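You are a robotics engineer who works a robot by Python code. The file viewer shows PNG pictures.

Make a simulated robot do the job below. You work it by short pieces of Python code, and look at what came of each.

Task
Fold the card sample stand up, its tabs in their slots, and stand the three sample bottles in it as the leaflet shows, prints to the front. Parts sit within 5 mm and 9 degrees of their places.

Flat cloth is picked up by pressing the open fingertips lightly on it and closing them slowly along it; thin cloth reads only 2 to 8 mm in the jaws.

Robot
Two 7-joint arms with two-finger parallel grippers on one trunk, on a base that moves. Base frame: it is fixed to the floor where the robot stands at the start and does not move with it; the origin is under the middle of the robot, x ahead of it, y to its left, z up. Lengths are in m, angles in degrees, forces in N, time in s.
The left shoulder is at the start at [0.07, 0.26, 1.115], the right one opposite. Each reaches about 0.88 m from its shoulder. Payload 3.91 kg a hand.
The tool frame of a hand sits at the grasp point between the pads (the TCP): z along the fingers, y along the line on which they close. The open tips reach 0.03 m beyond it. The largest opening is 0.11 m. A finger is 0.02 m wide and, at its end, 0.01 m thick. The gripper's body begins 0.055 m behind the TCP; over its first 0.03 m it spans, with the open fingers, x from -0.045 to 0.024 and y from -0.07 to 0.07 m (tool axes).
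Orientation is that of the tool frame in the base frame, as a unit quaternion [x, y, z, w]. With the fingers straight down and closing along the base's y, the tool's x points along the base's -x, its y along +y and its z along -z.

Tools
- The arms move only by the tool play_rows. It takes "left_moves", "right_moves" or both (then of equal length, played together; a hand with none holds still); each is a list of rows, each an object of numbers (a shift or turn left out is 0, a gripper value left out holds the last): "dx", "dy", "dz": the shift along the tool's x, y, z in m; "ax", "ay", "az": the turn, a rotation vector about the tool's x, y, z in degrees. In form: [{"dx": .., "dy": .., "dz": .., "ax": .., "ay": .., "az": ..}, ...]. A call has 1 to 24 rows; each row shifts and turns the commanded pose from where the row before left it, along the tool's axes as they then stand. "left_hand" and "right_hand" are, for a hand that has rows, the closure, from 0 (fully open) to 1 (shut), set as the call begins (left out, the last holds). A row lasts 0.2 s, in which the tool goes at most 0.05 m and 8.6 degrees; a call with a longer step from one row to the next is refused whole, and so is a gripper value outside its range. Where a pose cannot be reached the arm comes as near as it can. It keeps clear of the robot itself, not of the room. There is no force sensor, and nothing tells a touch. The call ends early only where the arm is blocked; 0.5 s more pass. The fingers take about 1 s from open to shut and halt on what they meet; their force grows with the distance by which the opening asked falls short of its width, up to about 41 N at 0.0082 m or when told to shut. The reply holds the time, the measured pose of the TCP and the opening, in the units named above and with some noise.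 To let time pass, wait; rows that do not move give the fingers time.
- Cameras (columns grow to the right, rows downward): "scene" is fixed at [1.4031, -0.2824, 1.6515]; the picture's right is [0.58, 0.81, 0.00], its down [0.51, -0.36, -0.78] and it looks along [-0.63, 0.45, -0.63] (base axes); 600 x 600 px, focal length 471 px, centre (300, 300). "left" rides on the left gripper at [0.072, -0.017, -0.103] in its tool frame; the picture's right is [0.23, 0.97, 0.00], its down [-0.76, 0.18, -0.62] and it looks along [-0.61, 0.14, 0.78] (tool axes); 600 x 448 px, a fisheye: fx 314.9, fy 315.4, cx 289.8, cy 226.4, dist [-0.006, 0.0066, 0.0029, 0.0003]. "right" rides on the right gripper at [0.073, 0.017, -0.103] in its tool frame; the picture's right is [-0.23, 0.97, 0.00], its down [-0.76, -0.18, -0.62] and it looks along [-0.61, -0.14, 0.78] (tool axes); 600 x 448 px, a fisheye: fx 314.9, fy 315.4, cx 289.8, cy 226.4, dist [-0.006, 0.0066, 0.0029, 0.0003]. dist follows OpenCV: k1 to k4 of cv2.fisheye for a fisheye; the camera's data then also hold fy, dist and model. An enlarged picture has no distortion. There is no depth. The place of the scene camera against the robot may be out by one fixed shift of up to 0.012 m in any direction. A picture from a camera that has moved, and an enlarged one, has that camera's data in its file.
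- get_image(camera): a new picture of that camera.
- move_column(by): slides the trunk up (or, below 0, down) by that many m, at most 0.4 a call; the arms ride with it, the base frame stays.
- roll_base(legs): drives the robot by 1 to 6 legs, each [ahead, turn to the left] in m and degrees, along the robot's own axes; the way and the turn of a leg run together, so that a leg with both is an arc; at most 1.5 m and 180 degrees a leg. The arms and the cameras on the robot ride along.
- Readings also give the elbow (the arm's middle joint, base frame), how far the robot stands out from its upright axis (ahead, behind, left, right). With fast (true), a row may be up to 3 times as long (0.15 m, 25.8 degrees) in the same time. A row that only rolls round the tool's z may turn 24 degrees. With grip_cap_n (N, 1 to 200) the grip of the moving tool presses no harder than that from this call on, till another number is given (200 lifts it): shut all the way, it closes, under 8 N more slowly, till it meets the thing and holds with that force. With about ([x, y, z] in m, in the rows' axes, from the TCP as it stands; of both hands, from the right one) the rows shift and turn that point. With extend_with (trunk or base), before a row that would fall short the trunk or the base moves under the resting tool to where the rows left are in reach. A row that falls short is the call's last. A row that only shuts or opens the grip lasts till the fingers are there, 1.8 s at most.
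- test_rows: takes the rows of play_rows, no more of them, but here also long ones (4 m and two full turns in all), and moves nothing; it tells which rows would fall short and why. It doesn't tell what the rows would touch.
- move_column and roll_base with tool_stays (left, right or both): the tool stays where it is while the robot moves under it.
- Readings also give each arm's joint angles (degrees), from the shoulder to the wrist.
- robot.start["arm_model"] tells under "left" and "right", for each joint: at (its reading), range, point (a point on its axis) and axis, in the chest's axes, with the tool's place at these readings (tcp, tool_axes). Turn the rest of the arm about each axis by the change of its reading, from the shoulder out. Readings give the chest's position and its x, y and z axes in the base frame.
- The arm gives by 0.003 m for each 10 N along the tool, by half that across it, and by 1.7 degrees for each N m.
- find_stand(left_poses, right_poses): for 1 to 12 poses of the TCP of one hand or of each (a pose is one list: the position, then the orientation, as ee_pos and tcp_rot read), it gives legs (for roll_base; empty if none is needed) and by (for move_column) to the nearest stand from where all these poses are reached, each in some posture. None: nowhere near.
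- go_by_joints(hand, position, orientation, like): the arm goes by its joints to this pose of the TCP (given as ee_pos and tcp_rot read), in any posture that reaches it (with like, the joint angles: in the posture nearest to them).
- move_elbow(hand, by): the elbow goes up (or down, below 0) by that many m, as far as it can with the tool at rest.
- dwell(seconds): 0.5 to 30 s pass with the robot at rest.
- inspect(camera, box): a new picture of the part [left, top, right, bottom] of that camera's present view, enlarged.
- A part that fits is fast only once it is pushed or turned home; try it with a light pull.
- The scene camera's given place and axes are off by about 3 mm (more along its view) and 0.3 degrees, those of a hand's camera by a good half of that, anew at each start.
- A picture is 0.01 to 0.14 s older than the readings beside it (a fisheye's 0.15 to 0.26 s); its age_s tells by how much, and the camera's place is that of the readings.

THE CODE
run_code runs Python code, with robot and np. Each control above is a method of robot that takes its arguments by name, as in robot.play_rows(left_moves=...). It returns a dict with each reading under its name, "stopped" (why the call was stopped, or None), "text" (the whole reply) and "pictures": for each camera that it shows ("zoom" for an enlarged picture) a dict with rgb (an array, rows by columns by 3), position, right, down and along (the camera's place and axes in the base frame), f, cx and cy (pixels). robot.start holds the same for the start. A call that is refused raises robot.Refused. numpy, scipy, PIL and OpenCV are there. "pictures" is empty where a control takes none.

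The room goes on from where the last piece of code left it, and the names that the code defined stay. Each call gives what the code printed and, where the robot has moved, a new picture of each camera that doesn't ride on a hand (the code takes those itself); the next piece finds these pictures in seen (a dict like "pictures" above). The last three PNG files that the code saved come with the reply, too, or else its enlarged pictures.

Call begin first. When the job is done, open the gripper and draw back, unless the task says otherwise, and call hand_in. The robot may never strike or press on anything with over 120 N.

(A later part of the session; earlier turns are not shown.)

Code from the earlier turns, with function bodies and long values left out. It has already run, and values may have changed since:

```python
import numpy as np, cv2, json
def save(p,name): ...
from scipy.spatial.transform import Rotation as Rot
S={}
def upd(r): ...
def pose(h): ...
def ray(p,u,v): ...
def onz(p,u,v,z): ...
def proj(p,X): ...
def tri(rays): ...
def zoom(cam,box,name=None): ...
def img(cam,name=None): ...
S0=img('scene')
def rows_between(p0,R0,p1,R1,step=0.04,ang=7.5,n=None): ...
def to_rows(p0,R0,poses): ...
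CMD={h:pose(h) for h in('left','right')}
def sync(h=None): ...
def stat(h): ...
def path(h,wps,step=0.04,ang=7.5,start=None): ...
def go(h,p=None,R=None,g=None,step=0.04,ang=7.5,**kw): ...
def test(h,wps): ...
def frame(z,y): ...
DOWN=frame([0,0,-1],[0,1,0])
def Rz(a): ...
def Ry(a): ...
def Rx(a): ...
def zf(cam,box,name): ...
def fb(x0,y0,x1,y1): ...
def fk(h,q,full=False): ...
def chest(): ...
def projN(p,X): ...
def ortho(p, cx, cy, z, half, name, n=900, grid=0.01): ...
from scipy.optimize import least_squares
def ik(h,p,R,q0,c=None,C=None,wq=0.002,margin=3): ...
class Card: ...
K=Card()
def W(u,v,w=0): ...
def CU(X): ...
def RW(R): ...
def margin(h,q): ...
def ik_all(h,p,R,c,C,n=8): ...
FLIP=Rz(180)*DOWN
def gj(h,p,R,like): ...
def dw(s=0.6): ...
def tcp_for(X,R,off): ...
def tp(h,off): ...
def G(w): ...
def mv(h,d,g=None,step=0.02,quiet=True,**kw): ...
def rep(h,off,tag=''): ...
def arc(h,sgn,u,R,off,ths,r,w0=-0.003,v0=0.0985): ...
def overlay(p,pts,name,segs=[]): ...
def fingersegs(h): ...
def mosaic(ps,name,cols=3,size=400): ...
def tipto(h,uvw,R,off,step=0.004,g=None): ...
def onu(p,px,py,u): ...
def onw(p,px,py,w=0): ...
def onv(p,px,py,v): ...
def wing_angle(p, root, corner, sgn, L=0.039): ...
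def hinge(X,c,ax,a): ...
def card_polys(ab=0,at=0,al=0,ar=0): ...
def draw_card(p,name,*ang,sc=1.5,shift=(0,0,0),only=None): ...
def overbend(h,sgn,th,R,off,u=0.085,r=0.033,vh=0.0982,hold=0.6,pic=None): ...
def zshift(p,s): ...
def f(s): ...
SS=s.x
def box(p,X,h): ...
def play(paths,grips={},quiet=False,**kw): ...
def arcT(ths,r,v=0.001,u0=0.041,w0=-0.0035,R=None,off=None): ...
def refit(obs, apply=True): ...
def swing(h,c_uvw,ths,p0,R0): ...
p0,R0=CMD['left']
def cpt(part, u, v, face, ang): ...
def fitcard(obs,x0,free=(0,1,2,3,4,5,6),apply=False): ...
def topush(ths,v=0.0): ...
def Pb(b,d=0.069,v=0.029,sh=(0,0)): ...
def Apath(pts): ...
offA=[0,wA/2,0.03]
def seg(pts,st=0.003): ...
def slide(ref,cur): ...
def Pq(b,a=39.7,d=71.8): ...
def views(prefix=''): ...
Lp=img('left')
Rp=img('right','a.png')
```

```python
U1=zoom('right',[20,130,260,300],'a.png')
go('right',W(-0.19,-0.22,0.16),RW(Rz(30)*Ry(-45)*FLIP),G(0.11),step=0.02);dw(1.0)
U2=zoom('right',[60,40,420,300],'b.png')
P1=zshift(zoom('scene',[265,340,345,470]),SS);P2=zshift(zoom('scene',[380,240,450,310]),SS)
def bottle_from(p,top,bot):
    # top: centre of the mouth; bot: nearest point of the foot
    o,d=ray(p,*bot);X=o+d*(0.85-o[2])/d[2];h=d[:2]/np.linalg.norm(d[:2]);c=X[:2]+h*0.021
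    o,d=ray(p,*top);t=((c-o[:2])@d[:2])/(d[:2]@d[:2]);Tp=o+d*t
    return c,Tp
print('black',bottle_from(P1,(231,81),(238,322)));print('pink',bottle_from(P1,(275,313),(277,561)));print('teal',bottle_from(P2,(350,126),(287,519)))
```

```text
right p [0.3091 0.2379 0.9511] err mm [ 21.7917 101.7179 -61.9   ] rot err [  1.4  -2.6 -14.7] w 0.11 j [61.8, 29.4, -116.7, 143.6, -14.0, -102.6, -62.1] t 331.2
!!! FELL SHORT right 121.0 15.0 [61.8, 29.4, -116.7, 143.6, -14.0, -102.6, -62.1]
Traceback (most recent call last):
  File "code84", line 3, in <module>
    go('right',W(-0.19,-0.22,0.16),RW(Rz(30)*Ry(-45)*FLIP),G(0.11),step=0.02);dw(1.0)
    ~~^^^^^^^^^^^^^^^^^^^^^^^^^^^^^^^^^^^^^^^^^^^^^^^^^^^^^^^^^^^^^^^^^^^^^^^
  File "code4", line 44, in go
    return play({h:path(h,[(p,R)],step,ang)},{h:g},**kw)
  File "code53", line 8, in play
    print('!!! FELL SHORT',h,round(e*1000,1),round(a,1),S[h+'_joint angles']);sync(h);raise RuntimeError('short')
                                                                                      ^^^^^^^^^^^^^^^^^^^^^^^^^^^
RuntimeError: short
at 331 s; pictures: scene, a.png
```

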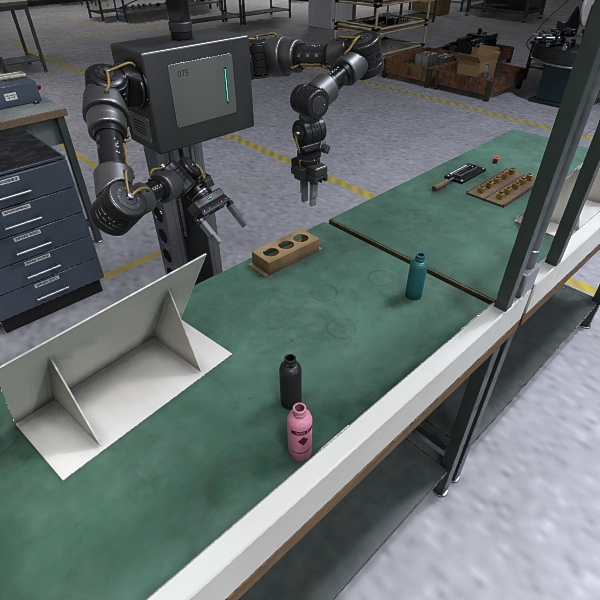

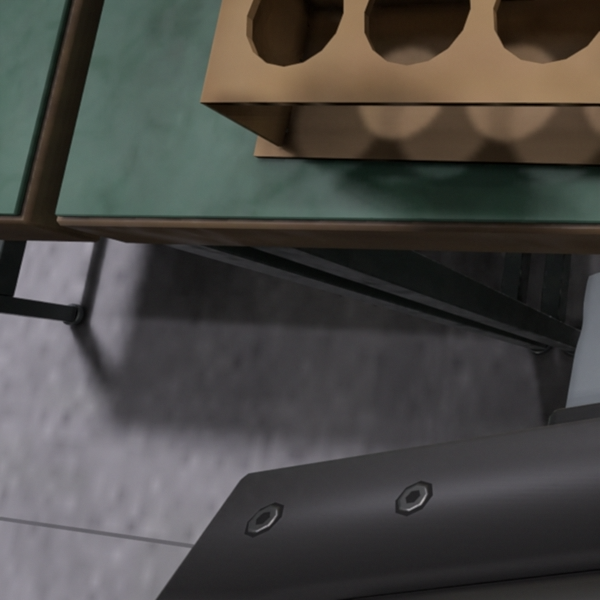

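```python
print('foot',onz(U1,543,352,0),onz(U1,75,315,0),onz(Rp,562,246,0))
P1=zshift(zoom('scene',[265,340,345,470]),SS);P2=zshift(zoom('scene',[380,240,450,310]),SS)
def bottle_from(p,top,bot):
    o,d=ray(p,*bot);X=o+d*(0.85-o[2])/d[2];h=d[:2]/np.linalg.norm(d[:2]);c=X[:2]+h*0.021
    o,d=ray(p,*top);t=((c-o[:2])@d[:2])/(d[:2]@d[:2]);Tp=o+d*t
    return c,Tp
print('black',bottle_from(P1,(231,81),(238,322)));print('pink',bottle_from(P1,(275,313),(277,561)));print('teal',bottle_from(P2,(350,126),(287,519)))
Sp=zshift(img('scene'),SS)
print('leaflet top', tri([ray(Sp,206,254),ray(R0,100,100)]) if False else '')
go('right',W(-0.10,-0.14,0.16),RW(Rz(15)*Ry(-35)*FLIP),step=0.02);dw()
img('right','a.png')
```

```text
foot [0.3217 0.6427 0.    ] [0.1816 1.8836 0.    ] [ 0.5286 -0.6514  0.    ]
black (array([0.886 , 0.0643]), array([0.8854, 0.0633, 0.9853]))
pink (array([0.9962, 0.0082]), array([0.9958, 0.0076, 0.9847]))
teal (array([0.7816, 0.5484]), array([0.7786, 0.5461, 0.9846]))
leaflet top 
right p [0.3112 0.2368 0.9528] err mm [-58.2073  12.5284 -60.2   ] rot err [  4.5 -11.3   0.2] w 0.11 j [74.7, 22.1, -134.0, 144.0, 0.5, -102.0, -58.4] t 332.0
!!! FELL SHORT right 84.7 12.1 [74.7, 22.1, -134.0, 144.0, 0.5, -102.0, -58.4]
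Traceback (most recent call last):
  File "code85", line 11, in <module>
    go('right',W(-0.10,-0.14,0.16),RW(Rz(15)*Ry(-35)*FLIP),step=0.02);dw()
    ~~^^^^^^^^^^^^^^^^^^^^^^^^^^^^^^^^^^^^^^^^^^^^^^^^^^^^^^^^^^^^^^^
  File "code4", line 44, in go
    return play({h:path(h,[(p,R)],step,ang)},{h:g},**kw)
  File "code53", line 8, in play
    print('!!! FELL SHORT',h,round(e*1000,1),round(a,1),S[h+'_joint angles']);sync(h);raise RuntimeError('short')
                                                                                      ^^^^^^^^^^^^^^^^^^^^^^^^^^^
RuntimeError: short
at 332 s; pictures: scene, 519_zoom.png, 520_zoom.png
```

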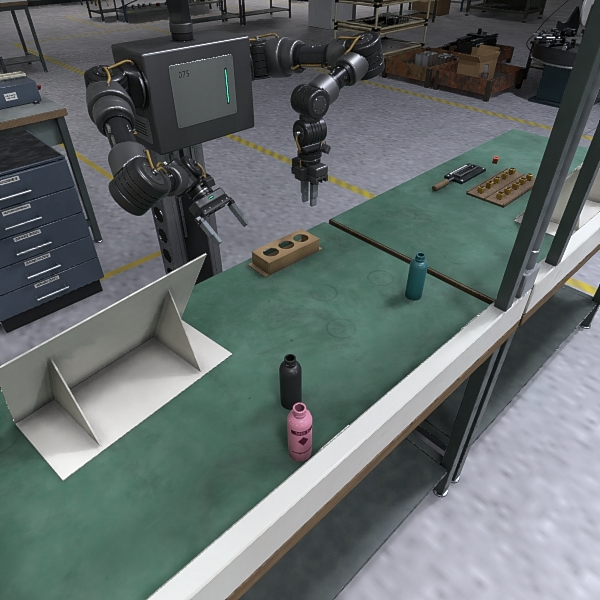

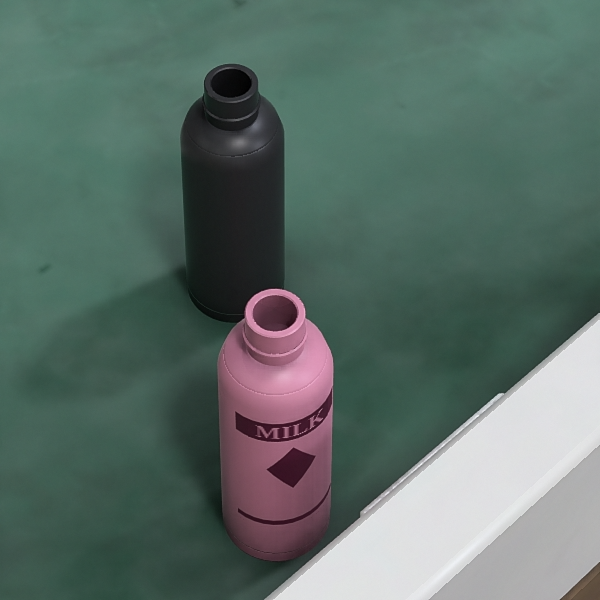

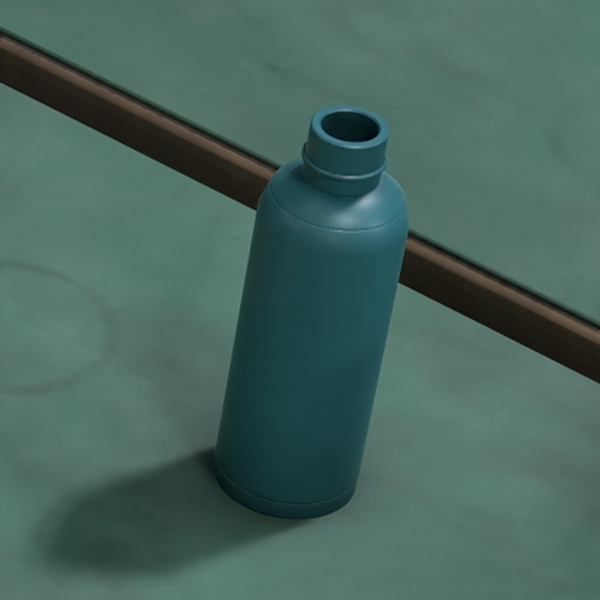

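```python
sync('right')
p1=CMD['right'][0]+Rz(K.psi).apply([0.05,0,0.0]);R1=CMD['right'][1]
wps=[(p1,R1),(W(-0.04,-0.16,0.14),RW(Rz(15)*Ry(-25)*FLIP)),(W(-0.02,-0.18,0.24),RW(FLIP))]
print(test('right',wps))
```

```text
right hand would fall short: row 2, 3 (row 2: joint 5, 7 at its end (1 is at the shoulder); short by 0.02 m and 5.0 degrees; another posture of the arm reaches the last pose; with extend_with the robot looks for a place from which the rows are in reach)
at 332 s; pictures: scene
```

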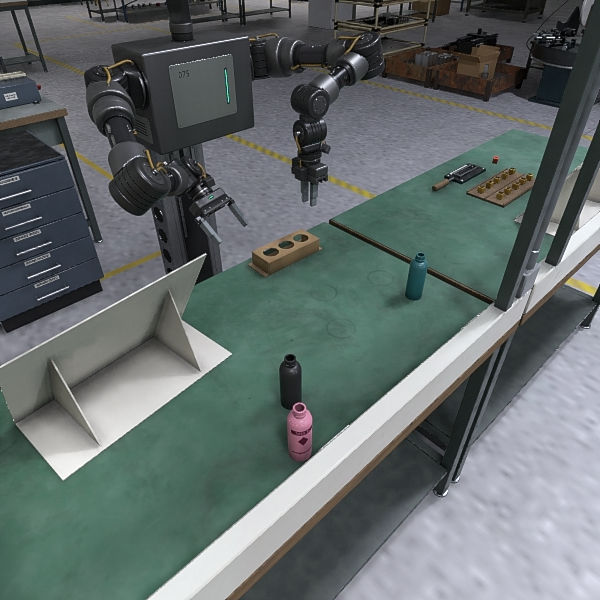

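```python
r=upd(robot.move_column(by=0.11));print(r['stopped']);dw();sync()
go('right',CMD['right'][0]+Rz(K.psi).apply([0.06,0,0]),None,step=0.02)
go('left',W(-0.03,0.2,0.27),RW(FLIP),0.0)
pr=W(-0.05,-0.15,0.29);q=ik('right',pr,RW(FLIP),[110,15,-120,100,-63,15,-4],wq=0.004);print(q)
gj('right',pr,RW(FLIP),q[0]);dw()
```

```text
None
right p [0.3724 0.244  1.0632] err mm [ 0.2645 -0.2281  0.5   ] rot err [-0.1  0.1  0.1] w 0.11 j [71.6, 31.4, -124.8, 137.1, 12.6, -89.7, -81.7] t 335.9
left p [0.4069 0.5696 1.1237] err mm [-0.3058  0.2614  0.7   ] rot err [-0.1  0.3 -0.1] w 0.11 j [106.1, 24.1, -119.9, 108.9, -63.6, 7.0, -9.9] t 338.7
(array([ 109.9869,   20.0252, -119.9597,  116.7117,  -61.5473,    6.9731,
          5.8775]), np.float64(4.235500068816259e-06), np.float64(0.002592648402486223))
right p [0.4214 0.2202 1.1424] err mm [ 1.2752  1.1942 -0.6   ] rot err [-0.  -0.  -0.1] w 0.11 j [110.9, 19.6, -121.4, 116.7, -60.0, 7.3, 6.1] t 341.3
at 342 s; pictures: scene
```

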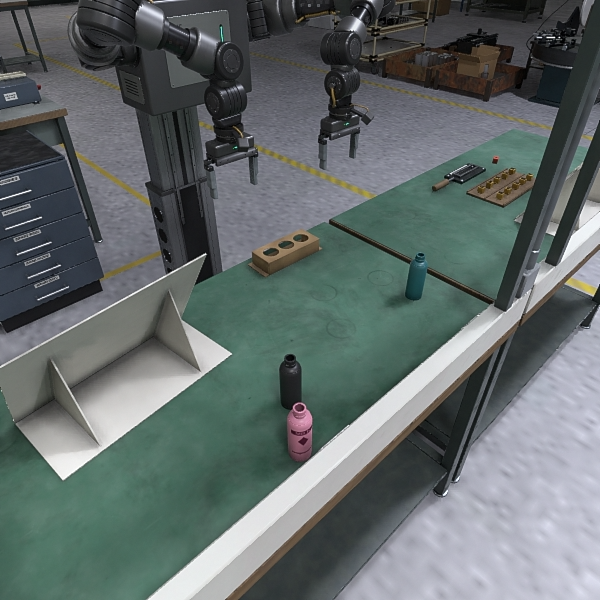

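```python
Rl=Rz(-35)*Ry(-22)*DOWN
print(test('right',[(W(-0.05,-0.15,0.29),RW(Rz(80)*FLIP)),(W(0.05,-0.13,0.27),Rl)]))
img('left','b.png')
```

```text
every row is in reach
at 342 s; pictures: scene, b.png
```

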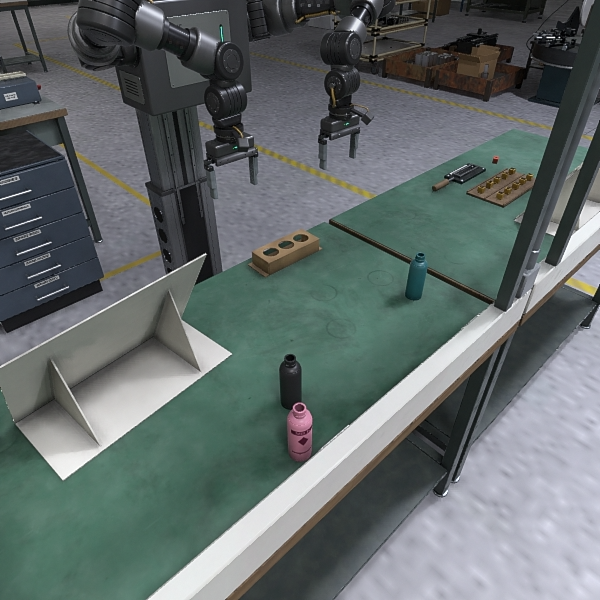

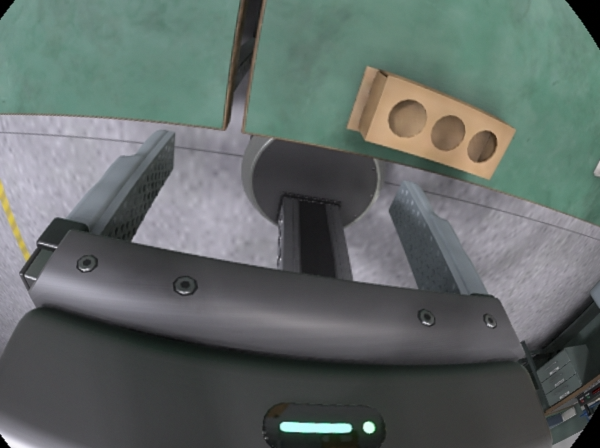

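```python
Lp=img('left')
play({'right':path('right',[(W(-0.05,-0.15,0.29),RW(Rz(80)*FLIP)),(W(0.05,-0.13,0.27),Rl)])});dw(0.8)
Rp=img('right','a.png')
BK=np.array([0.886,0.064]);PK=np.array([0.996,0.008]);TL=np.array([0.78,0.547])
B1=zoom('right',box(Rp,[*BK,0.92],50),'b.png')
for z in (0.2,0.3): print('column',onz(Lp,283,197,z),onz(Lp,340,203,z))
```

```text
right p [0.5177 0.2488 1.1232] err mm [-0.1079  0.5022  0.2   ] rot err [-0.1  0.   0.2] w 0.11 j [108.4, 3.0, -128.6, 97.9, -66.4, -2.2, -135.7] t 346.7
column [-0.1759  0.4011  0.2   ] [-0.1289  0.1773  0.2   ]
column [-0.1124  0.4197  0.3   ] [-0.0699  0.2178  0.3   ]
at 347 s; pictures: scene, a.png, b.png
```

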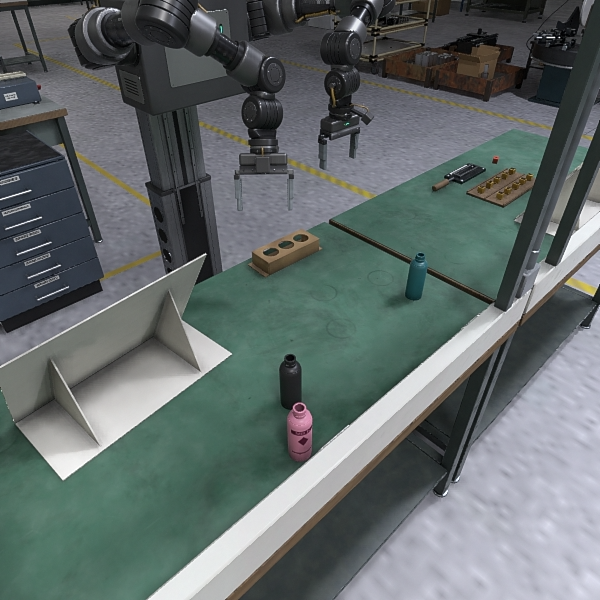

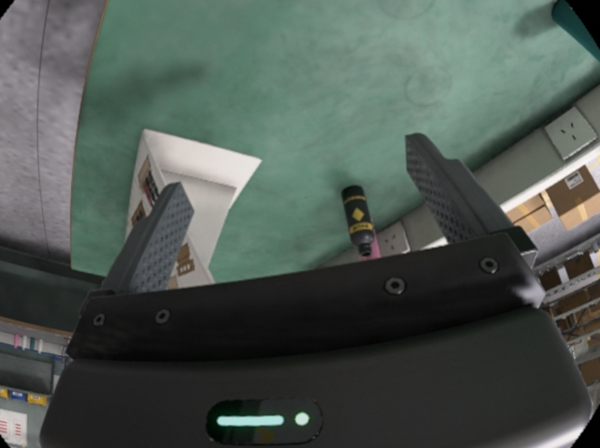

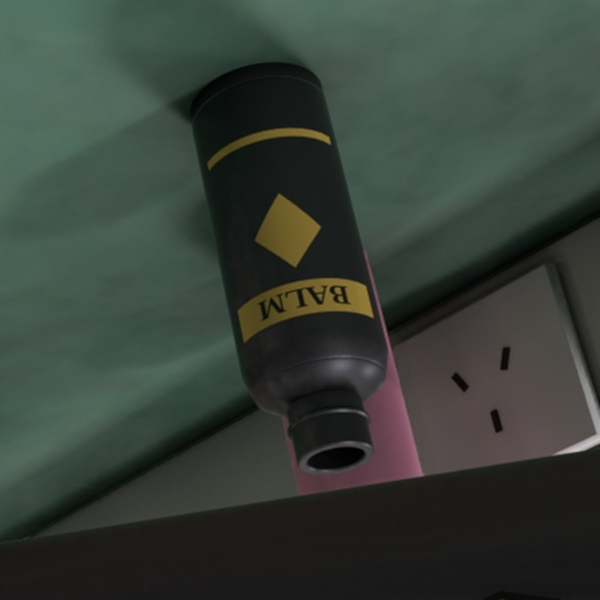

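```python
def az_from(p,left,right,pts):
    # left,right: silhouette points near the diamond; pts: diamond's top and bottom vertices. returns azimuth of print
    def bear(q):
        o,d=ray(p,*q);return np.arctan2(d[1],d[0])
    def wrap(a): return (a+np.pi)%(2*np.pi)-np.pi
    b0=np.mean([wrap(bear(q)-bear(left[0])) for q in left])+bear(left[0]);b1=np.mean([wrap(bear(q)-bear(left[0])) for q in right])+bear(left[0])
    mid=(b0+b1)/2;half=abs(b1-b0)/2;out=[]
    for q in pts:
        dl=wrap(bear(q)-mid);inc=np.arcsin(np.clip(np.sin(dl)/np.sin(half),-1,1))
        out.append(np.degrees(mid+np.pi-(inc-dl))%360)
    return np.round(out,1),np.degrees(mid),np.degrees(half)
r=az_from(B1,[(209,195),(229,310)],[(343,170),(375,290)],[(279,193),(297,267)]);print('black',r, 'dia',2*np.linalg.norm(BK-B1['position'][:2])*np.sin(np.radians(r[2])))
r=az_from(P1,[(219,420),(222,500)],[(333,420),(331,490)],[(293,448),(292,487)]);print('pink',r,'dia',2*np.linalg.norm(PK-P1['position'][:2])*np.sin(np.radians(r[2])))
a=onz(B1,40,537,.85);b=onz(B1,590,218,.85);print(a,b)
n=np.array([b[1]-a[1],a[0]-b[0],0]);n/=np.linalg.norm(n);n*=np.sign(n[0]);print(n,'pink gap',(a-np.r_[PK,.85])@n,'teal',(a-np.r_[TL,.85])@n)
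def onplane(p,px,a,n):
    o,d=ray(p,*px);return o+d*((a-o)@n)/(d@n)
print('ledge top',onplane(P1,(268,599),a,n),onplane(P1,(599,314),a,n))
print('black top',tri([ray(B1,336,457),ray(P1,231,81)]))
```

```text
black (array([148.9, 148.1]), np.float64(-29.756722285660988), np.float64(2.5157214594135326)) dia 0.04541443836209113
pink (array([341.2, 340.5]), np.float64(144.48416324547807), np.float64(2.4733340825326984)) dia 0.0455551106152117
[ 1.0983 -0.2335  0.85  ] [1.0472 0.1058 0.85  ]
[0.9888 0.1489 0.    ] pink gap 0.06519615793808566 teal 0.1985072792611929
ledge top [ 1.0705 -0.0489  0.9408] [1.0425 0.1372 0.9368]
black top (array([0.8811, 0.0684, 0.9789]), [0.0017758818070351481, 0.001775881807035082])
at 347 s; pictures: none, as the robot has not moved
```

```python
a=onz(Rp,144,128,.85);b=onz(Rp,262,158,.85);print(a,b)
n2=np.array([b[1]-a[1],a[0]-b[0],0]);n2/=np.linalg.norm(n2)
LT=onplane(zshift(S0,SS),(206,254),a,n2);print('leaflet top corner',LT)
def TD(yaw): return Rz(yaw)*FLIP
for (bx_,by_,hd,H) in [(0.19,0.25,28,1.30),(0.19,0.25,28,1.36),(0.21,0.24,22,1.33)]:
    c=np.array([bx_,by_,H]);C=Rz(hd).as_matrix();print(bx_,by_,hd,H)
    for nm,p,R in [('pink',[*PK,0.955],TD(30)),('pinkup',[*PK,1.06],TD(30)),('black',[*BK,0.955],TD(-60))]:
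        q,e,an=ik('right',p,R,[88,0,-127,52,-59,20,-31],c,C,wq=0.004);pts=fk('right',q,True)[2]
        print('  ',nm,q.round(),round(margin('right',q)),round(e*1000,1),'elbow',C@pts[3][0]+c)
```

```text
[ 0.4966 -0.0055  0.85  ] [0.6805 0.0416 0.85  ]
leaflet top corner [0.6256 0.0275 1.1027]
0.19 0.25 28 1.3
   pink [  89.   37. -133.   32.  -63.   36.  -89.] 14 0.0 elbow [0.7508 0.0132 1.2757]
   pinkup [ 104.   39. -140.   39.  -70.   38.  -89.] 7 0.0 elbow [0.7463 0.0005 1.3525]
   black [  96.   54. -118.   82.  -67.    7.   27.] 17 0.0 elbow [ 0.7269 -0.0866  1.3095]
0.19 0.25 28 1.36
   pink [  81.   34. -140.   26.  -51.   43.  -81.] 7 0.1 elbow [0.7461 0.0304 1.2883]
   pinkup [  96.   39. -134.   36.  -67.   35.  -89.] 13 0.0 elbow [0.7503 0.0032 1.3698]
   black [  84.   52. -112.   76.  -64.    3.   23.] 20 0.0 elbow [ 0.7286 -0.0778  1.3235]
0.21 0.24 22 1.33
   pink [  86.   27. -137.   29.  -58.   39.  -83.] 10 0.1 elbow [0.7488 0.0106 1.2829]
   pinkup [ 100.   31. -136.   39.  -68.   37.  -86.] 11 0.0 elbow [ 0.7488 -0.0115  1.3638]
   black [  91.   44. -117.   78.  -64.    5.   28.] 20 0.0 elbow [ 0.7347 -0.0882  1.3191]
at 347 s; pictures: none, as the robot has not moved
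```

```python
go('right',W(-0.03,-0.14,0.40),RW(Rz(20)*FLIP))
x_,y_,h_=S['robot x, y, heading'];tx,ty,th=0.20,0.245,26
b_=np.degrees(np.arctan2(ty-y_,tx-x_));d_=np.hypot(tx-x_,ty-y_);print(b_,d_)
r=upd(robot.roll_base(legs=[[0,float(b_-h_)],[float(d_),0],[0,float(th-b_)]]));print(r['stopped'],S['robot x, y, heading']);dw();sync()
stat('right');stat('left');print(S['chest position'])
img('right','a.png')
```

```text
right p [0.4396 0.2301 1.252 ] err mm [ 0.5014 -0.7378 -1.    ] rot err [-0.1 -0.2 -0.1] w 0.11 j [120.7, 20.2, -112.8, 112.0, -68.7, 22.0, -17.2] t 351.2
-14.803831482806608 0.2661339700226185
None [0.1973, 0.2449, 26.7]
right p [0.6946 0.3239 1.2523] err mm [0. 0. 0.] rot err [0. 0. 0.] w 0.11 j [120.6, 20.3, -112.8, 111.7, -68.8, 22.4, -17.8] t 357.1
left p [0.5579 0.6334 1.1256] err mm [0. 0. 0.] rot err [0. 0. 0.] w 0.11 j [106.3, 24.2, -119.8, 109.4, -63.7, 6.6, -9.5] t 357.1
[0.198, 0.2432, 1.4044]
at 357 s; pictures: scene, a.png
```

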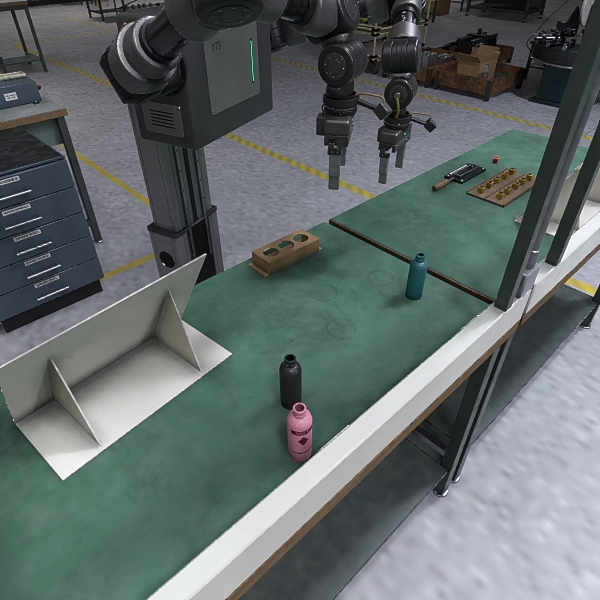

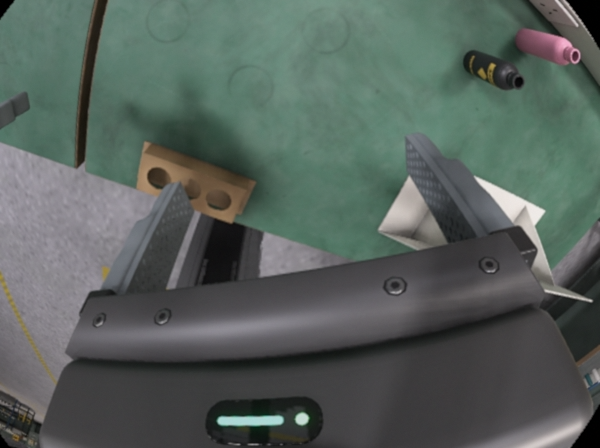

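```python
go('left',CMD['left'][0]+[0.03,0,0.09],None,quiet=True)
r=upd(robot.move_column(by=-0.08));print(r['stopped']);dw();sync()
wR_=[([0.86,0.15,1.16],TD(30)),([*PK,1.07],TD(30))];wL_=[([0.76,0.58,1.09],TD(95))]
print(test('right',wR_));print(test('left',wL_))
```

```text
None
every row is in reach
every row is in reach
at 360 s; pictures: scene
```

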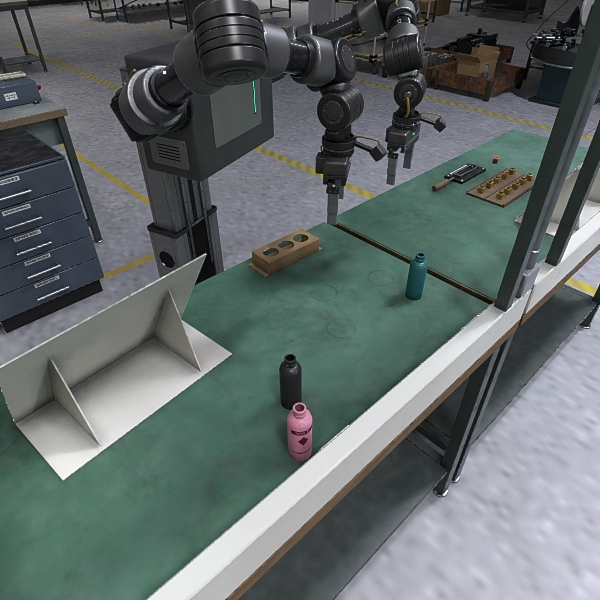

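```python
play({'right':path('right',wR_[:1],0.03)});print(S['right_elbow'])
play({'right':path('right',wR_[1:],0.03)},{'right':G(0.075)});print(S['right_elbow'])
play({'left':path('left',[([0.76,0.60,1.09],TD(95))],0.03)});dw(0.8)
Rp=img('right');Lp=img('left')
P3=zoom('right',box(Rp,[*PK,0.94],75),'a.png');T3=zoom('left',box(Lp,[*TL,0.93],75),'b.png')
```

```text
right p [0.8607 0.1483 1.1613] err mm [ 0.7 -1.7  1.3] rot err [-0.1  0.3  0.3] w 0.11 j [122.2, 39.8, -128.1, 92.0, -73.1, 23.8, -46.5] t 362.5
[0.7144, -0.04, 1.4738]
right p [0.9936 0.0071 1.0712] err mm [-2.4 -0.9  1.2] rot err [-0.1  0.3  0.3] w 0.075 j [103.8, 37.4, -139.4, 43.5, -67.9, 36.8, -85.6] t 364.8
[0.7454, -0.0141, 1.3761]
left p [0.759  0.5985 1.0925] err mm [-1.  -1.5  2.5] rot err [-0.3 -0.   0.1] w 0.11 j [101.1, -9.0, -124.5, 39.9, -73.9, 34.8, 29.5] t 367.4
at 368 s; pictures: scene, a.png, b.png
```

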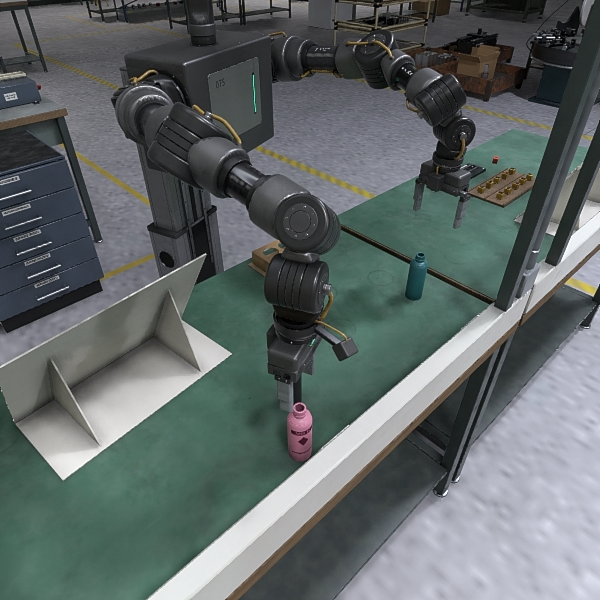

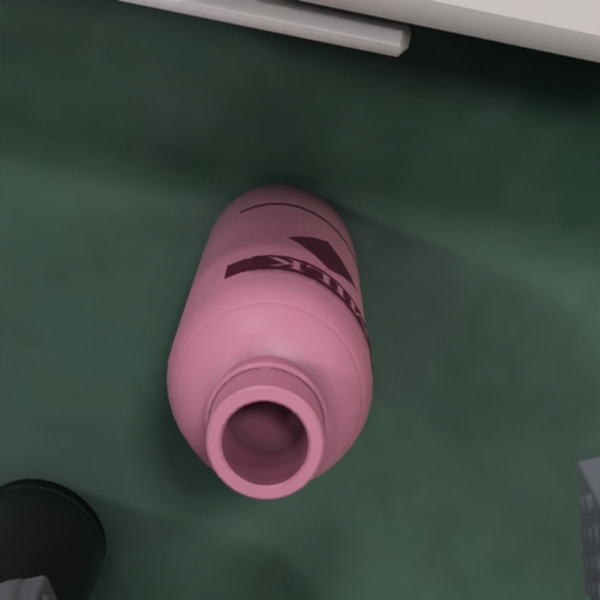

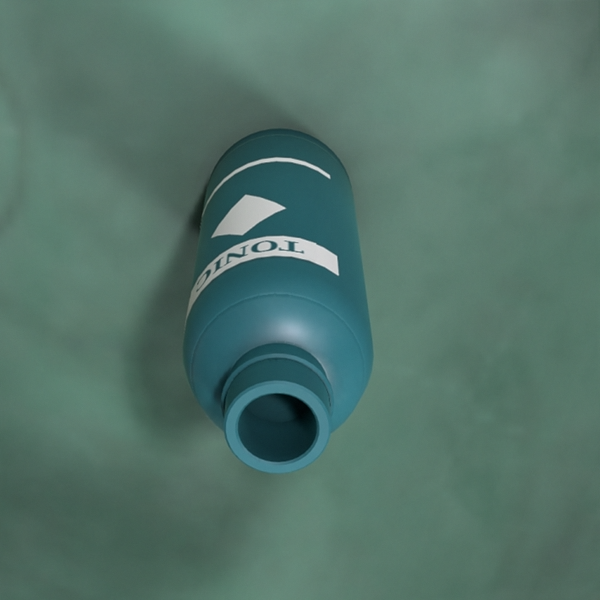

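```python
RBt=0.0226
def fit_bottle(p,mouth,foot,c0):
    def f(x):
        out=list(proj(p,[x[0],x[1],x[2]])-np.array(mouth))
        for q in foot: out.append((np.linalg.norm(onz(p,*q,0.853)[:2]-x[:2])-RBt)*2000)
        return out
    s=least_squares(f,[*c0,0.985]);print('centre,top',s.x,s.fun.round(1));return s.x
def az_cyl(p,pts,c,r=RBt):
    out=[]
    for q in pts:
        o,d=ray(p,*q);oc=o[:2]-np.array(c[:2]);A=d[:2]@d[:2];B=2*oc@d[:2];Cc=oc@oc-r*r
        t=(-B-np.sqrt(max(B*B-4*A*Cc,0)))/(2*A);X=o+d*t
        out.append((round(np.degrees(np.arctan2(X[1]-c[1],X[0]-c[0])),1),round(X[2],4)))
    return out
xp=fit_bottle(P3,(265,442),[(277,185),(240,197),(322,200)],PK)
xt=fit_bottle(T3,(278,427),[(280,128),(235,143),(325,145)],TL)
print('pink',az_cyl(P3,[(327,241),(289,237),(355,287)],xp),'teal',az_cyl(T3,[(246,195),(243,234),(286,208),(211,237)],xt))
print(tri([ray(P3,265,442),ray(P1,275,313)]),tri([ray(T3,278,427),ray(P2,350,126)]))
```

```text
centre,top [0.9867 0.0126 0.9801] [ 0.2  0.   0.2 -0.5  0.3]
centre,top [0.7741 0.5471 0.9835] [-0.2 -0.   0.3  0.2 -0.6]
pink [(np.float64(-18.7), np.float64(0.8988)), (np.float64(6.7), np.float64(0.9128)), (np.float64(-44.5), np.float64(0.9108))] teal [(np.float64(130.3), np.float64(0.9024)), (np.float64(130.4), np.float64(0.9286)), (np.float64(103.5), np.float64(0.9159)), (np.float64(157.7), np.float64(0.9147))]
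(array([0.9855, 0.0129, 0.9722]), [0.0020409145802609053, 0.002040914580261023]) (array([0.7755, 0.5477, 0.9829]), [0.0014724367228442618, 0.0014724367228443457])
at 368 s; pictures: none, as the robot has not moved
```

```python
def servo(h,p,R,tol=0.0008,n=4,step=0.012,g=None):
    p=np.array(p,float)
    go(h,p,R,g,step=step,quiet=True)
    for i in range(n):
        e=p-pose(h)[0];er=R*pose(h)[1].inv()
        if np.linalg.norm(e)<tol and np.degrees(er.magnitude())<0.35: break
        go(h,CMD[h][0]+0.7*e,Rot.from_rotvec(0.7*er.as_rotvec())*CMD[h][1],step=step,quiet=True)
    print(h,'at',pose(h)[0],'off mm',((pose(h)[0]-p)*1000).round(1),'rot',np.degrees((pose(h)[1]*R.inv()).as_rotvec()).round(2),'j',S[h+'_joint angles'])
PK=xp[:2];TL=xt[:2]
servo('right',[*PK,1.025],TD(30))
dw();Rp=img('right');P4=zoom('right',box(Rp,[*PK,0.95],85));overlay(P4,[[*PK,0.982]],'a.png',fingersegs('right'))
servo('right',[*PK,0.948],TD(30),step=0.008)
dw();zoom('scene',[255,340,355,470],'b.png');img('right','c.png');print(S['right_elbow'])
```

```text
right at [0.9857 0.0118 1.0231] off mm [-1.  -0.8 -1.9] rot [ 0.12 -0.44  0.27] j [98.2, 40.2, -130.4, 46.2, -67.1, 28.1, -84.4]
right at [0.9852 0.0118 0.9483] off mm [-1.5 -0.8  0.3] rot [ 0.2  -0.3   0.02] j [87.0, 37.6, -126.5, 37.6, -61.9, 27.7, -86.0]
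[0.7523, -0.0096, 1.2851]
at 378 s; pictures: scene, a.png, b.png, c.png
```

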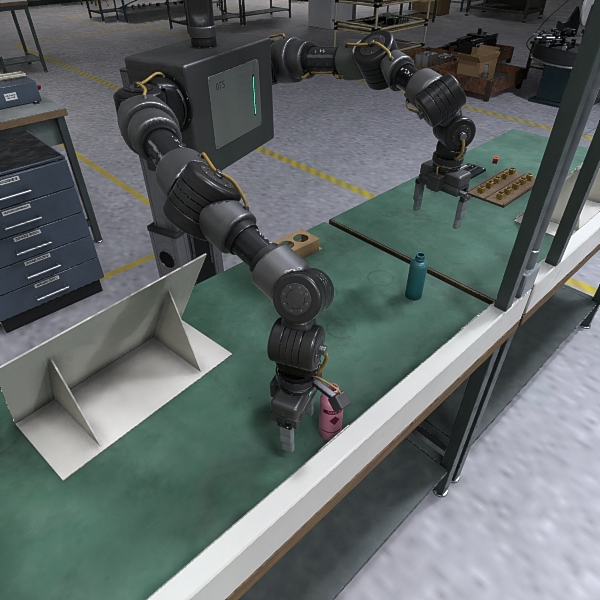

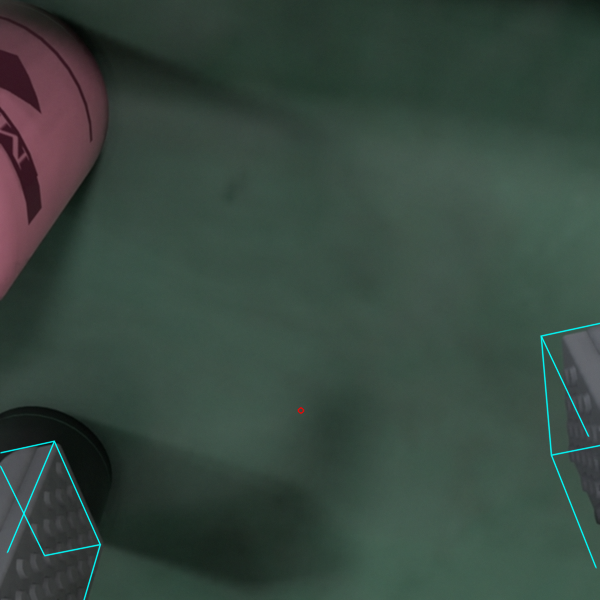

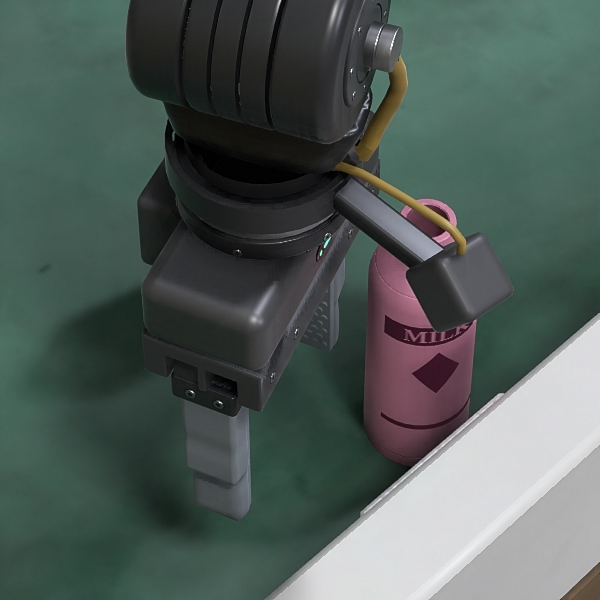

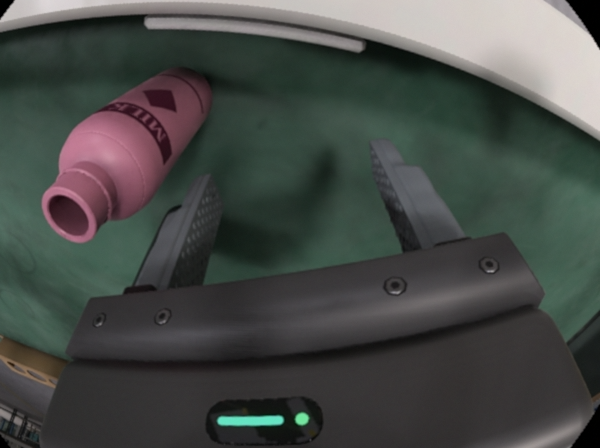

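```python
Rp=img('right')
xp=fit_bottle(Rp,(69,215),[(185,68),(207,80),(213,100)],PK+[0.01,0.05])
print('in tool',pose('right')[1].inv().apply(np.r_[xp[:2],0.95]-pose('right')[0]))
go('right',CMD['right'][0]+[0,0,0.12],None,step=0.01);dw(1.0)
Rp=img('right','a.png');P1=zshift(zoom('scene',[270,330,370,460],'b.png'),SS)
```

```text
centre,top [1.0171 0.0622 1.0125] [ -0.3  -0.2   7.2 -12.4   7.5]
in tool [ 0.0527 -0.0276 -0.0013]
right p [0.9866 0.0128 1.0663] err mm [-0.3676 -0.5577 -1.07  ] rot err [-0.3 -0.1  0.1] w 0.075 j [101.6, 39.9, -127.6, 44.2, -74.2, 27.5, -88.8] t 381.0
at 382 s; pictures: scene, a.png, b.png
```

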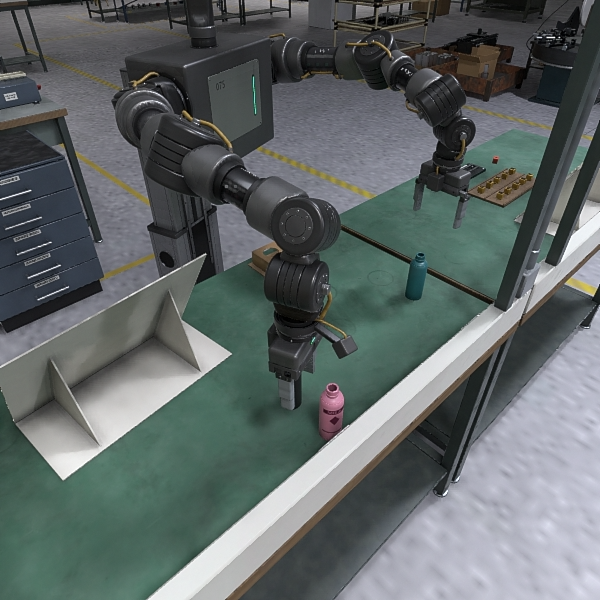

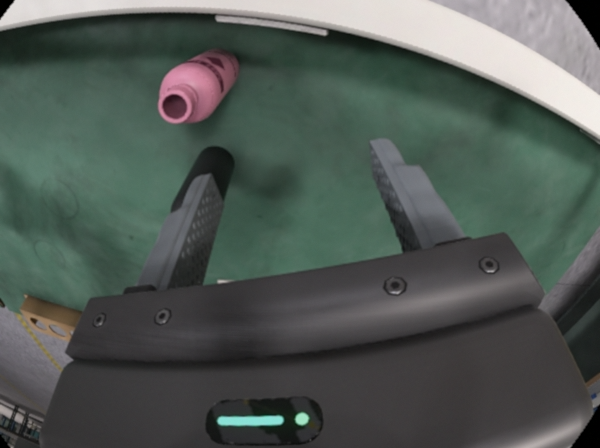

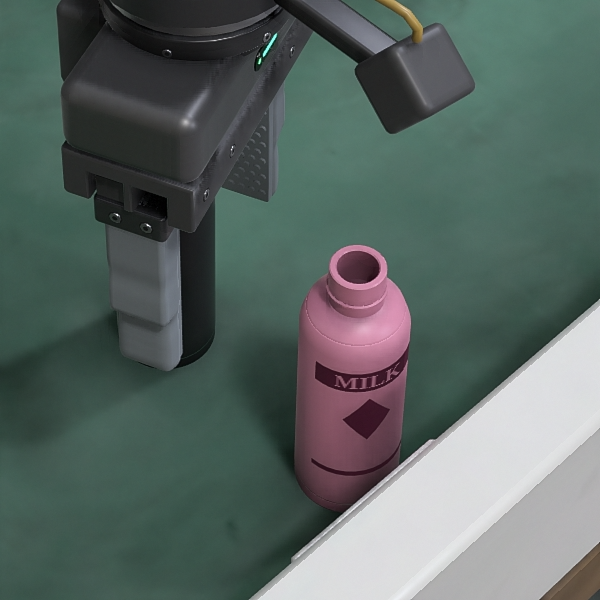

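```python
X,e=tri([ray(Rp,175,105),ray(P1,358,266)]);print(X,e)
o=onz(Rp,175,105,0.982);print(o)
go('right',[o[0],o[1],1.045],TD(22),step=0.012);dw(1.0)
Rp=img('right');P3=zoom('right',box(Rp,[o[0],o[1],0.945],80),'a.png')
```

```text
[0.9827 0.0915 0.9696] [0.0013499694989743448, 0.0013499694989745413]
[0.9863 0.087  0.982 ]
right p [0.9873 0.0858 1.045 ] err mm [ 0.9582 -1.2106  0.    ] rot err [-0.2  0.1 -0.2] w 0.075 j [97.2, 32.4, -123.4, 40.7, -74.8, 26.0, -75.9] t 383.9
at 385 s; pictures: scene, a.png
```

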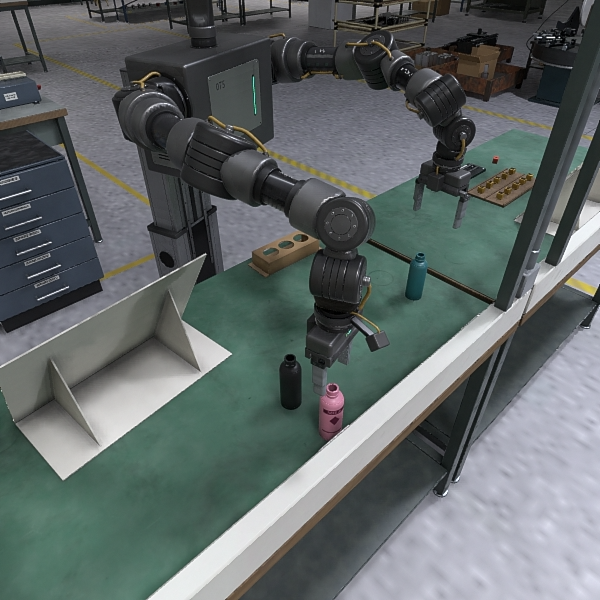

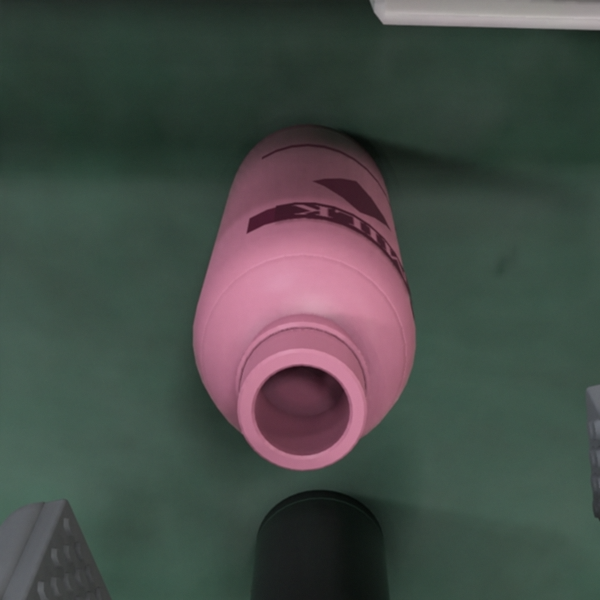

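```python
xp=fit_bottle(P3,(302,410),[(310,124),(268,137),(355,140)],o[:2]);PK=xp[:2]
print('pink',az_cyl(P3,[(355,180),(313,181),(388,225)],xp))
servo('right',[*PK,1.02],TD(22),n=1);dw()
Rp=img('right');P4=zoom('right',box(Rp,[*PK,0.95],100));overlay(P4,[[*PK,0.982]],'a.png',fingersegs('right'))
```

```text
centre,top [0.9865 0.0869 0.9808] [ 0.2  0.   0.3 -0.8  0.4]
pink [(np.float64(-21.2), np.float64(0.8999)), (np.float64(4.3), np.float64(0.9142)), (np.float64(-45.8), np.float64(0.9122))]
right at [0.9878 0.0871 1.0208] off mm [1.3 0.2 0.8] rot [-0.13  0.09 -0.1 ] j [94.4, 32.0, -123.0, 39.7, -72.4, 25.6, -75.2]
at 387 s; pictures: scene, a.png
```

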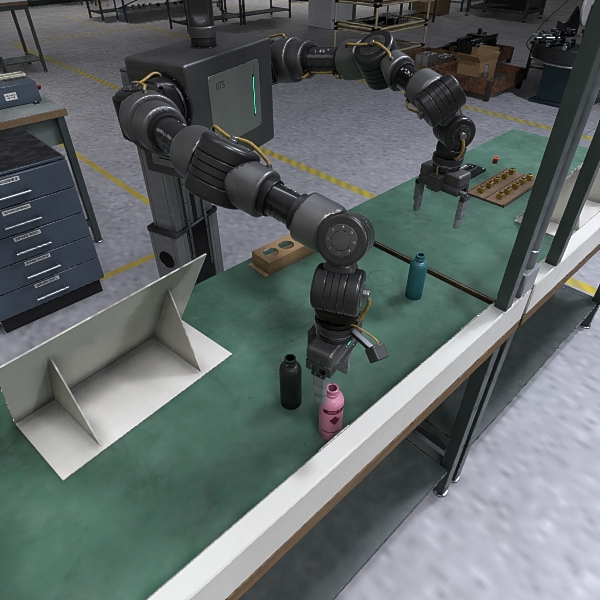

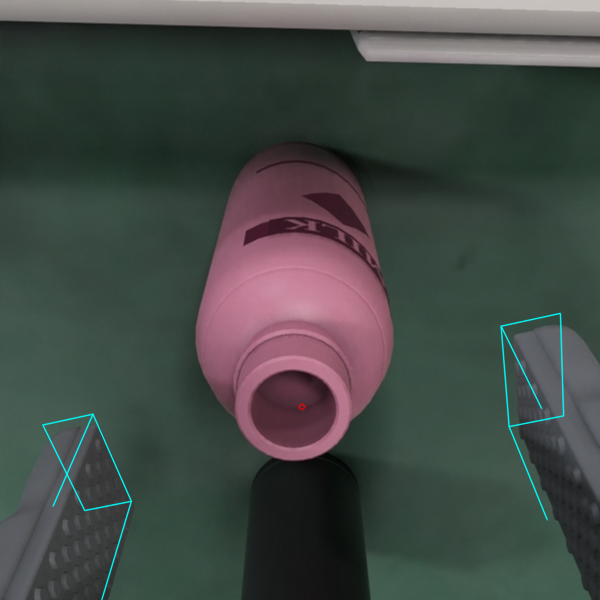

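```python
o=onz(P4,293,409,0.981);print(o);PK=(PK+o[:2])/2
servo('right',[*PK,0.948],TD(22),step=0.008,n=2);dw(0.5)
Rp=img('right','a.png')
# make sure that it is still between the fingers
u,v=proj(Rp,[*PK,0.94]).astype(int);col=Rp['rgb'][v-3:v+3,u-3:u+3].reshape(-1,3).mean(0);print(col)
if col[0]>col[1]*1.2:
    go('right',None,None,1.0,grip_cap_n=22);dw(1.0);stat('right')
    img('right','b.png')
```

```text
[0.9852 0.0884 0.981 ]
right at [0.9871 0.0871 0.9486] off mm [ 1.2 -0.6  0.6] rot [-0.25  0.07 -0.1 ] j [85.7, 28.4, -125.1, 31.5, -65.2, 28.5, -75.1]
[193.5833 138.8611 155.9444]
right p [0.9869 0.0868 0.9485] err mm [ 0.7352 -2.4075 -0.13  ] rot err [-0.2  0.1 -0.4] w 0.0437 j [85.7, 29.1, -124.1, 32.6, -65.0, 27.5, -75.0] t 393.1
right p [0.9867 0.0883 0.9497] err mm [ 0.5352 -0.9075  1.07  ] rot err [-0.   0.  -0.4] w 0.0437 j [85.7, 29.2, -124.1, 32.6, -65.0, 27.6, -75.0] t 394.1
at 394 s; pictures: scene, a.png, b.png
```

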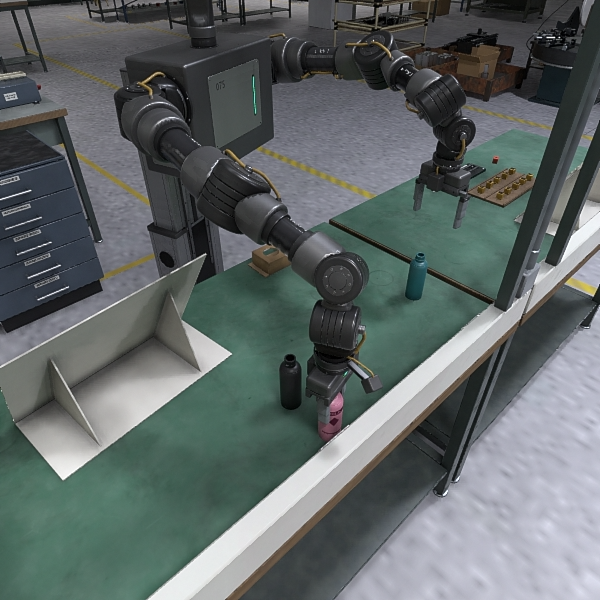

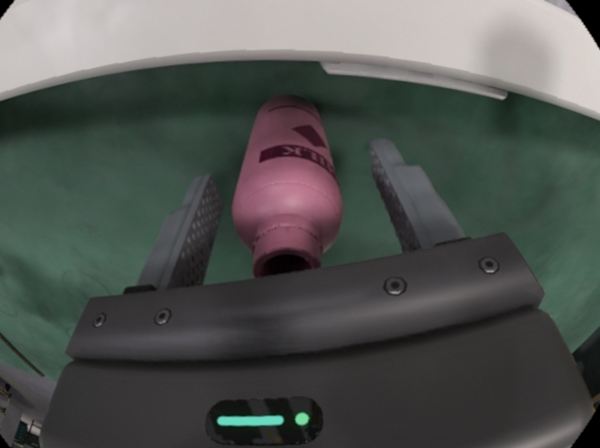

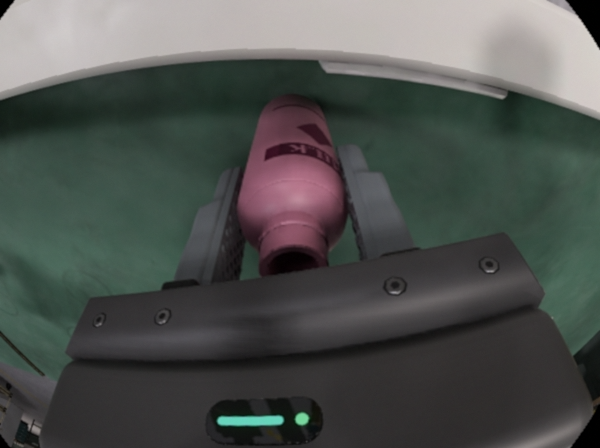

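```python
ZG_pink=pose('right')[0][2]
go('right',CMD['right'][0]+[-0.005,0,0.175],None,step=0.012)
go('right',[0.76,0.20,1.125],TD(-40),step=0.025);print(S['right_elbow'])
go('left',[*TL,1.05],TD(50),G(0.075),step=0.015);dw(1.0)
Lp=img('left');T3=zoom('left',box(Lp,[*TL,0.945],80),'a.png');Rp=img('right','b.png')
```

```text
right p [0.9816 0.0881 1.1234] err mm [ 0.4352 -1.1075 -0.23  ] rot err [-0.   0.2 -0.4] w 0.0437 j [107.2, 32.6, -128.9, 46.2, -78.3, 30.8, -73.9] t 397.6
right p [0.7595 0.1974 1.1253] err mm [-0.5 -2.6  0.3] rot err [0.1 0.1 0. ] w 0.0437 j [116.6, 39.5, -117.8, 114.4, -72.3, 14.3, 48.2] t 400.7
[0.7284, -0.0289, 1.4514]
left p [0.7742 0.5469 1.051 ] err mm [ 0.0573 -0.2345  1.    ] rot err [-0.   0.1 -0.1] w 0.0747 j [99.8, -16.3, -137.4, 41.1, -59.3, 42.8, -0.6] t 402.8
at 404 s; pictures: scene, a.png, b.png
```

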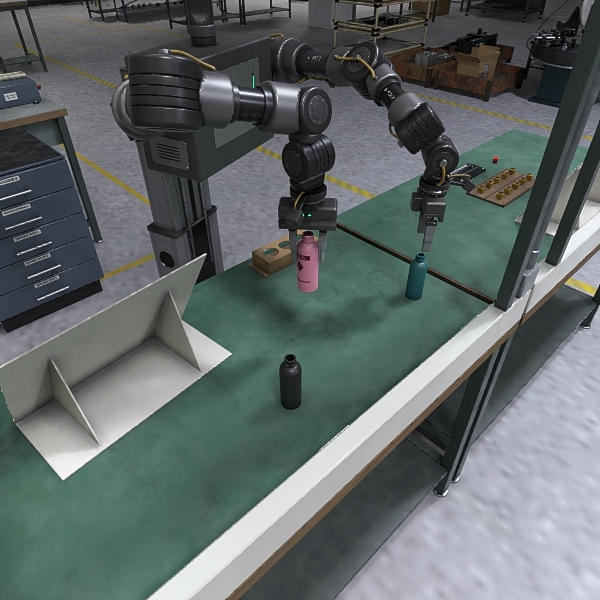

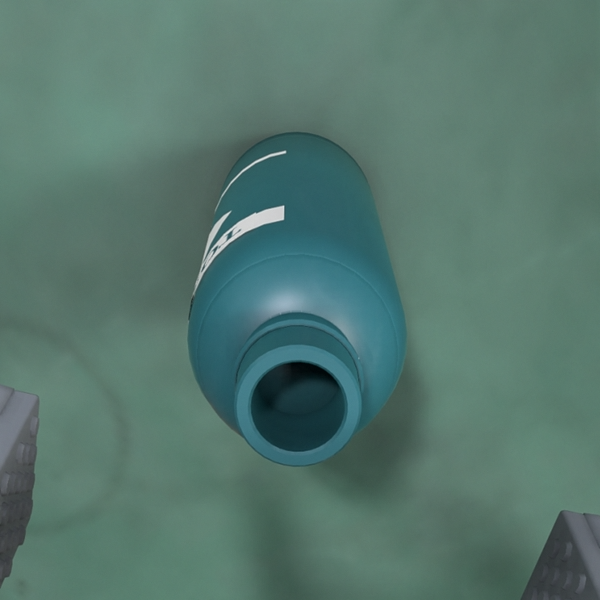

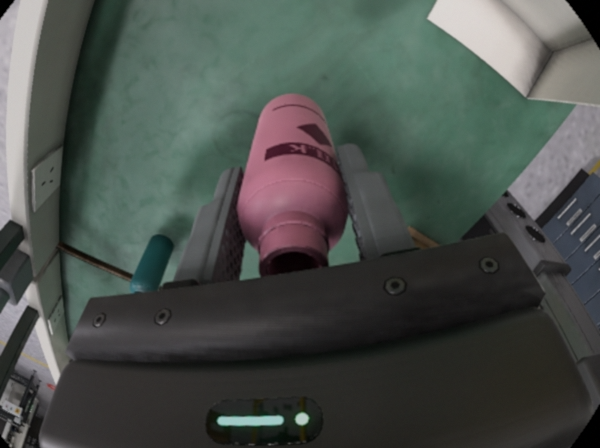

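```python
xt=fit_bottle(T3,(299,405),[(297,132),(255,145),(342,147)],TL);TL=xt[:2]
print(az_cyl(T3,[(285,213),(286,152)],xt))
print(test('left',[([*TL,0.948],TD(50))]))
print(ik('left',[*TL,0.948],TD(50),S['left_joint angles'],wq=0.004))
```

```text
centre,top [0.7737 0.5479 0.9819] [-0.1  0.   0.   0.4 -0.4]
[(np.float64(70.4), np.float64(0.939)), (np.float64(71.2), np.float64(0.8783))]
every row is in reach
(array([  86.1758,  -19.4364, -144.    ,   28.8962,  -53.8999,   41.6663,
         -1.7894]), np.float64(0.00019112427265137203), np.float64(0.07147996860162358))
at 404 s; pictures: scene
```

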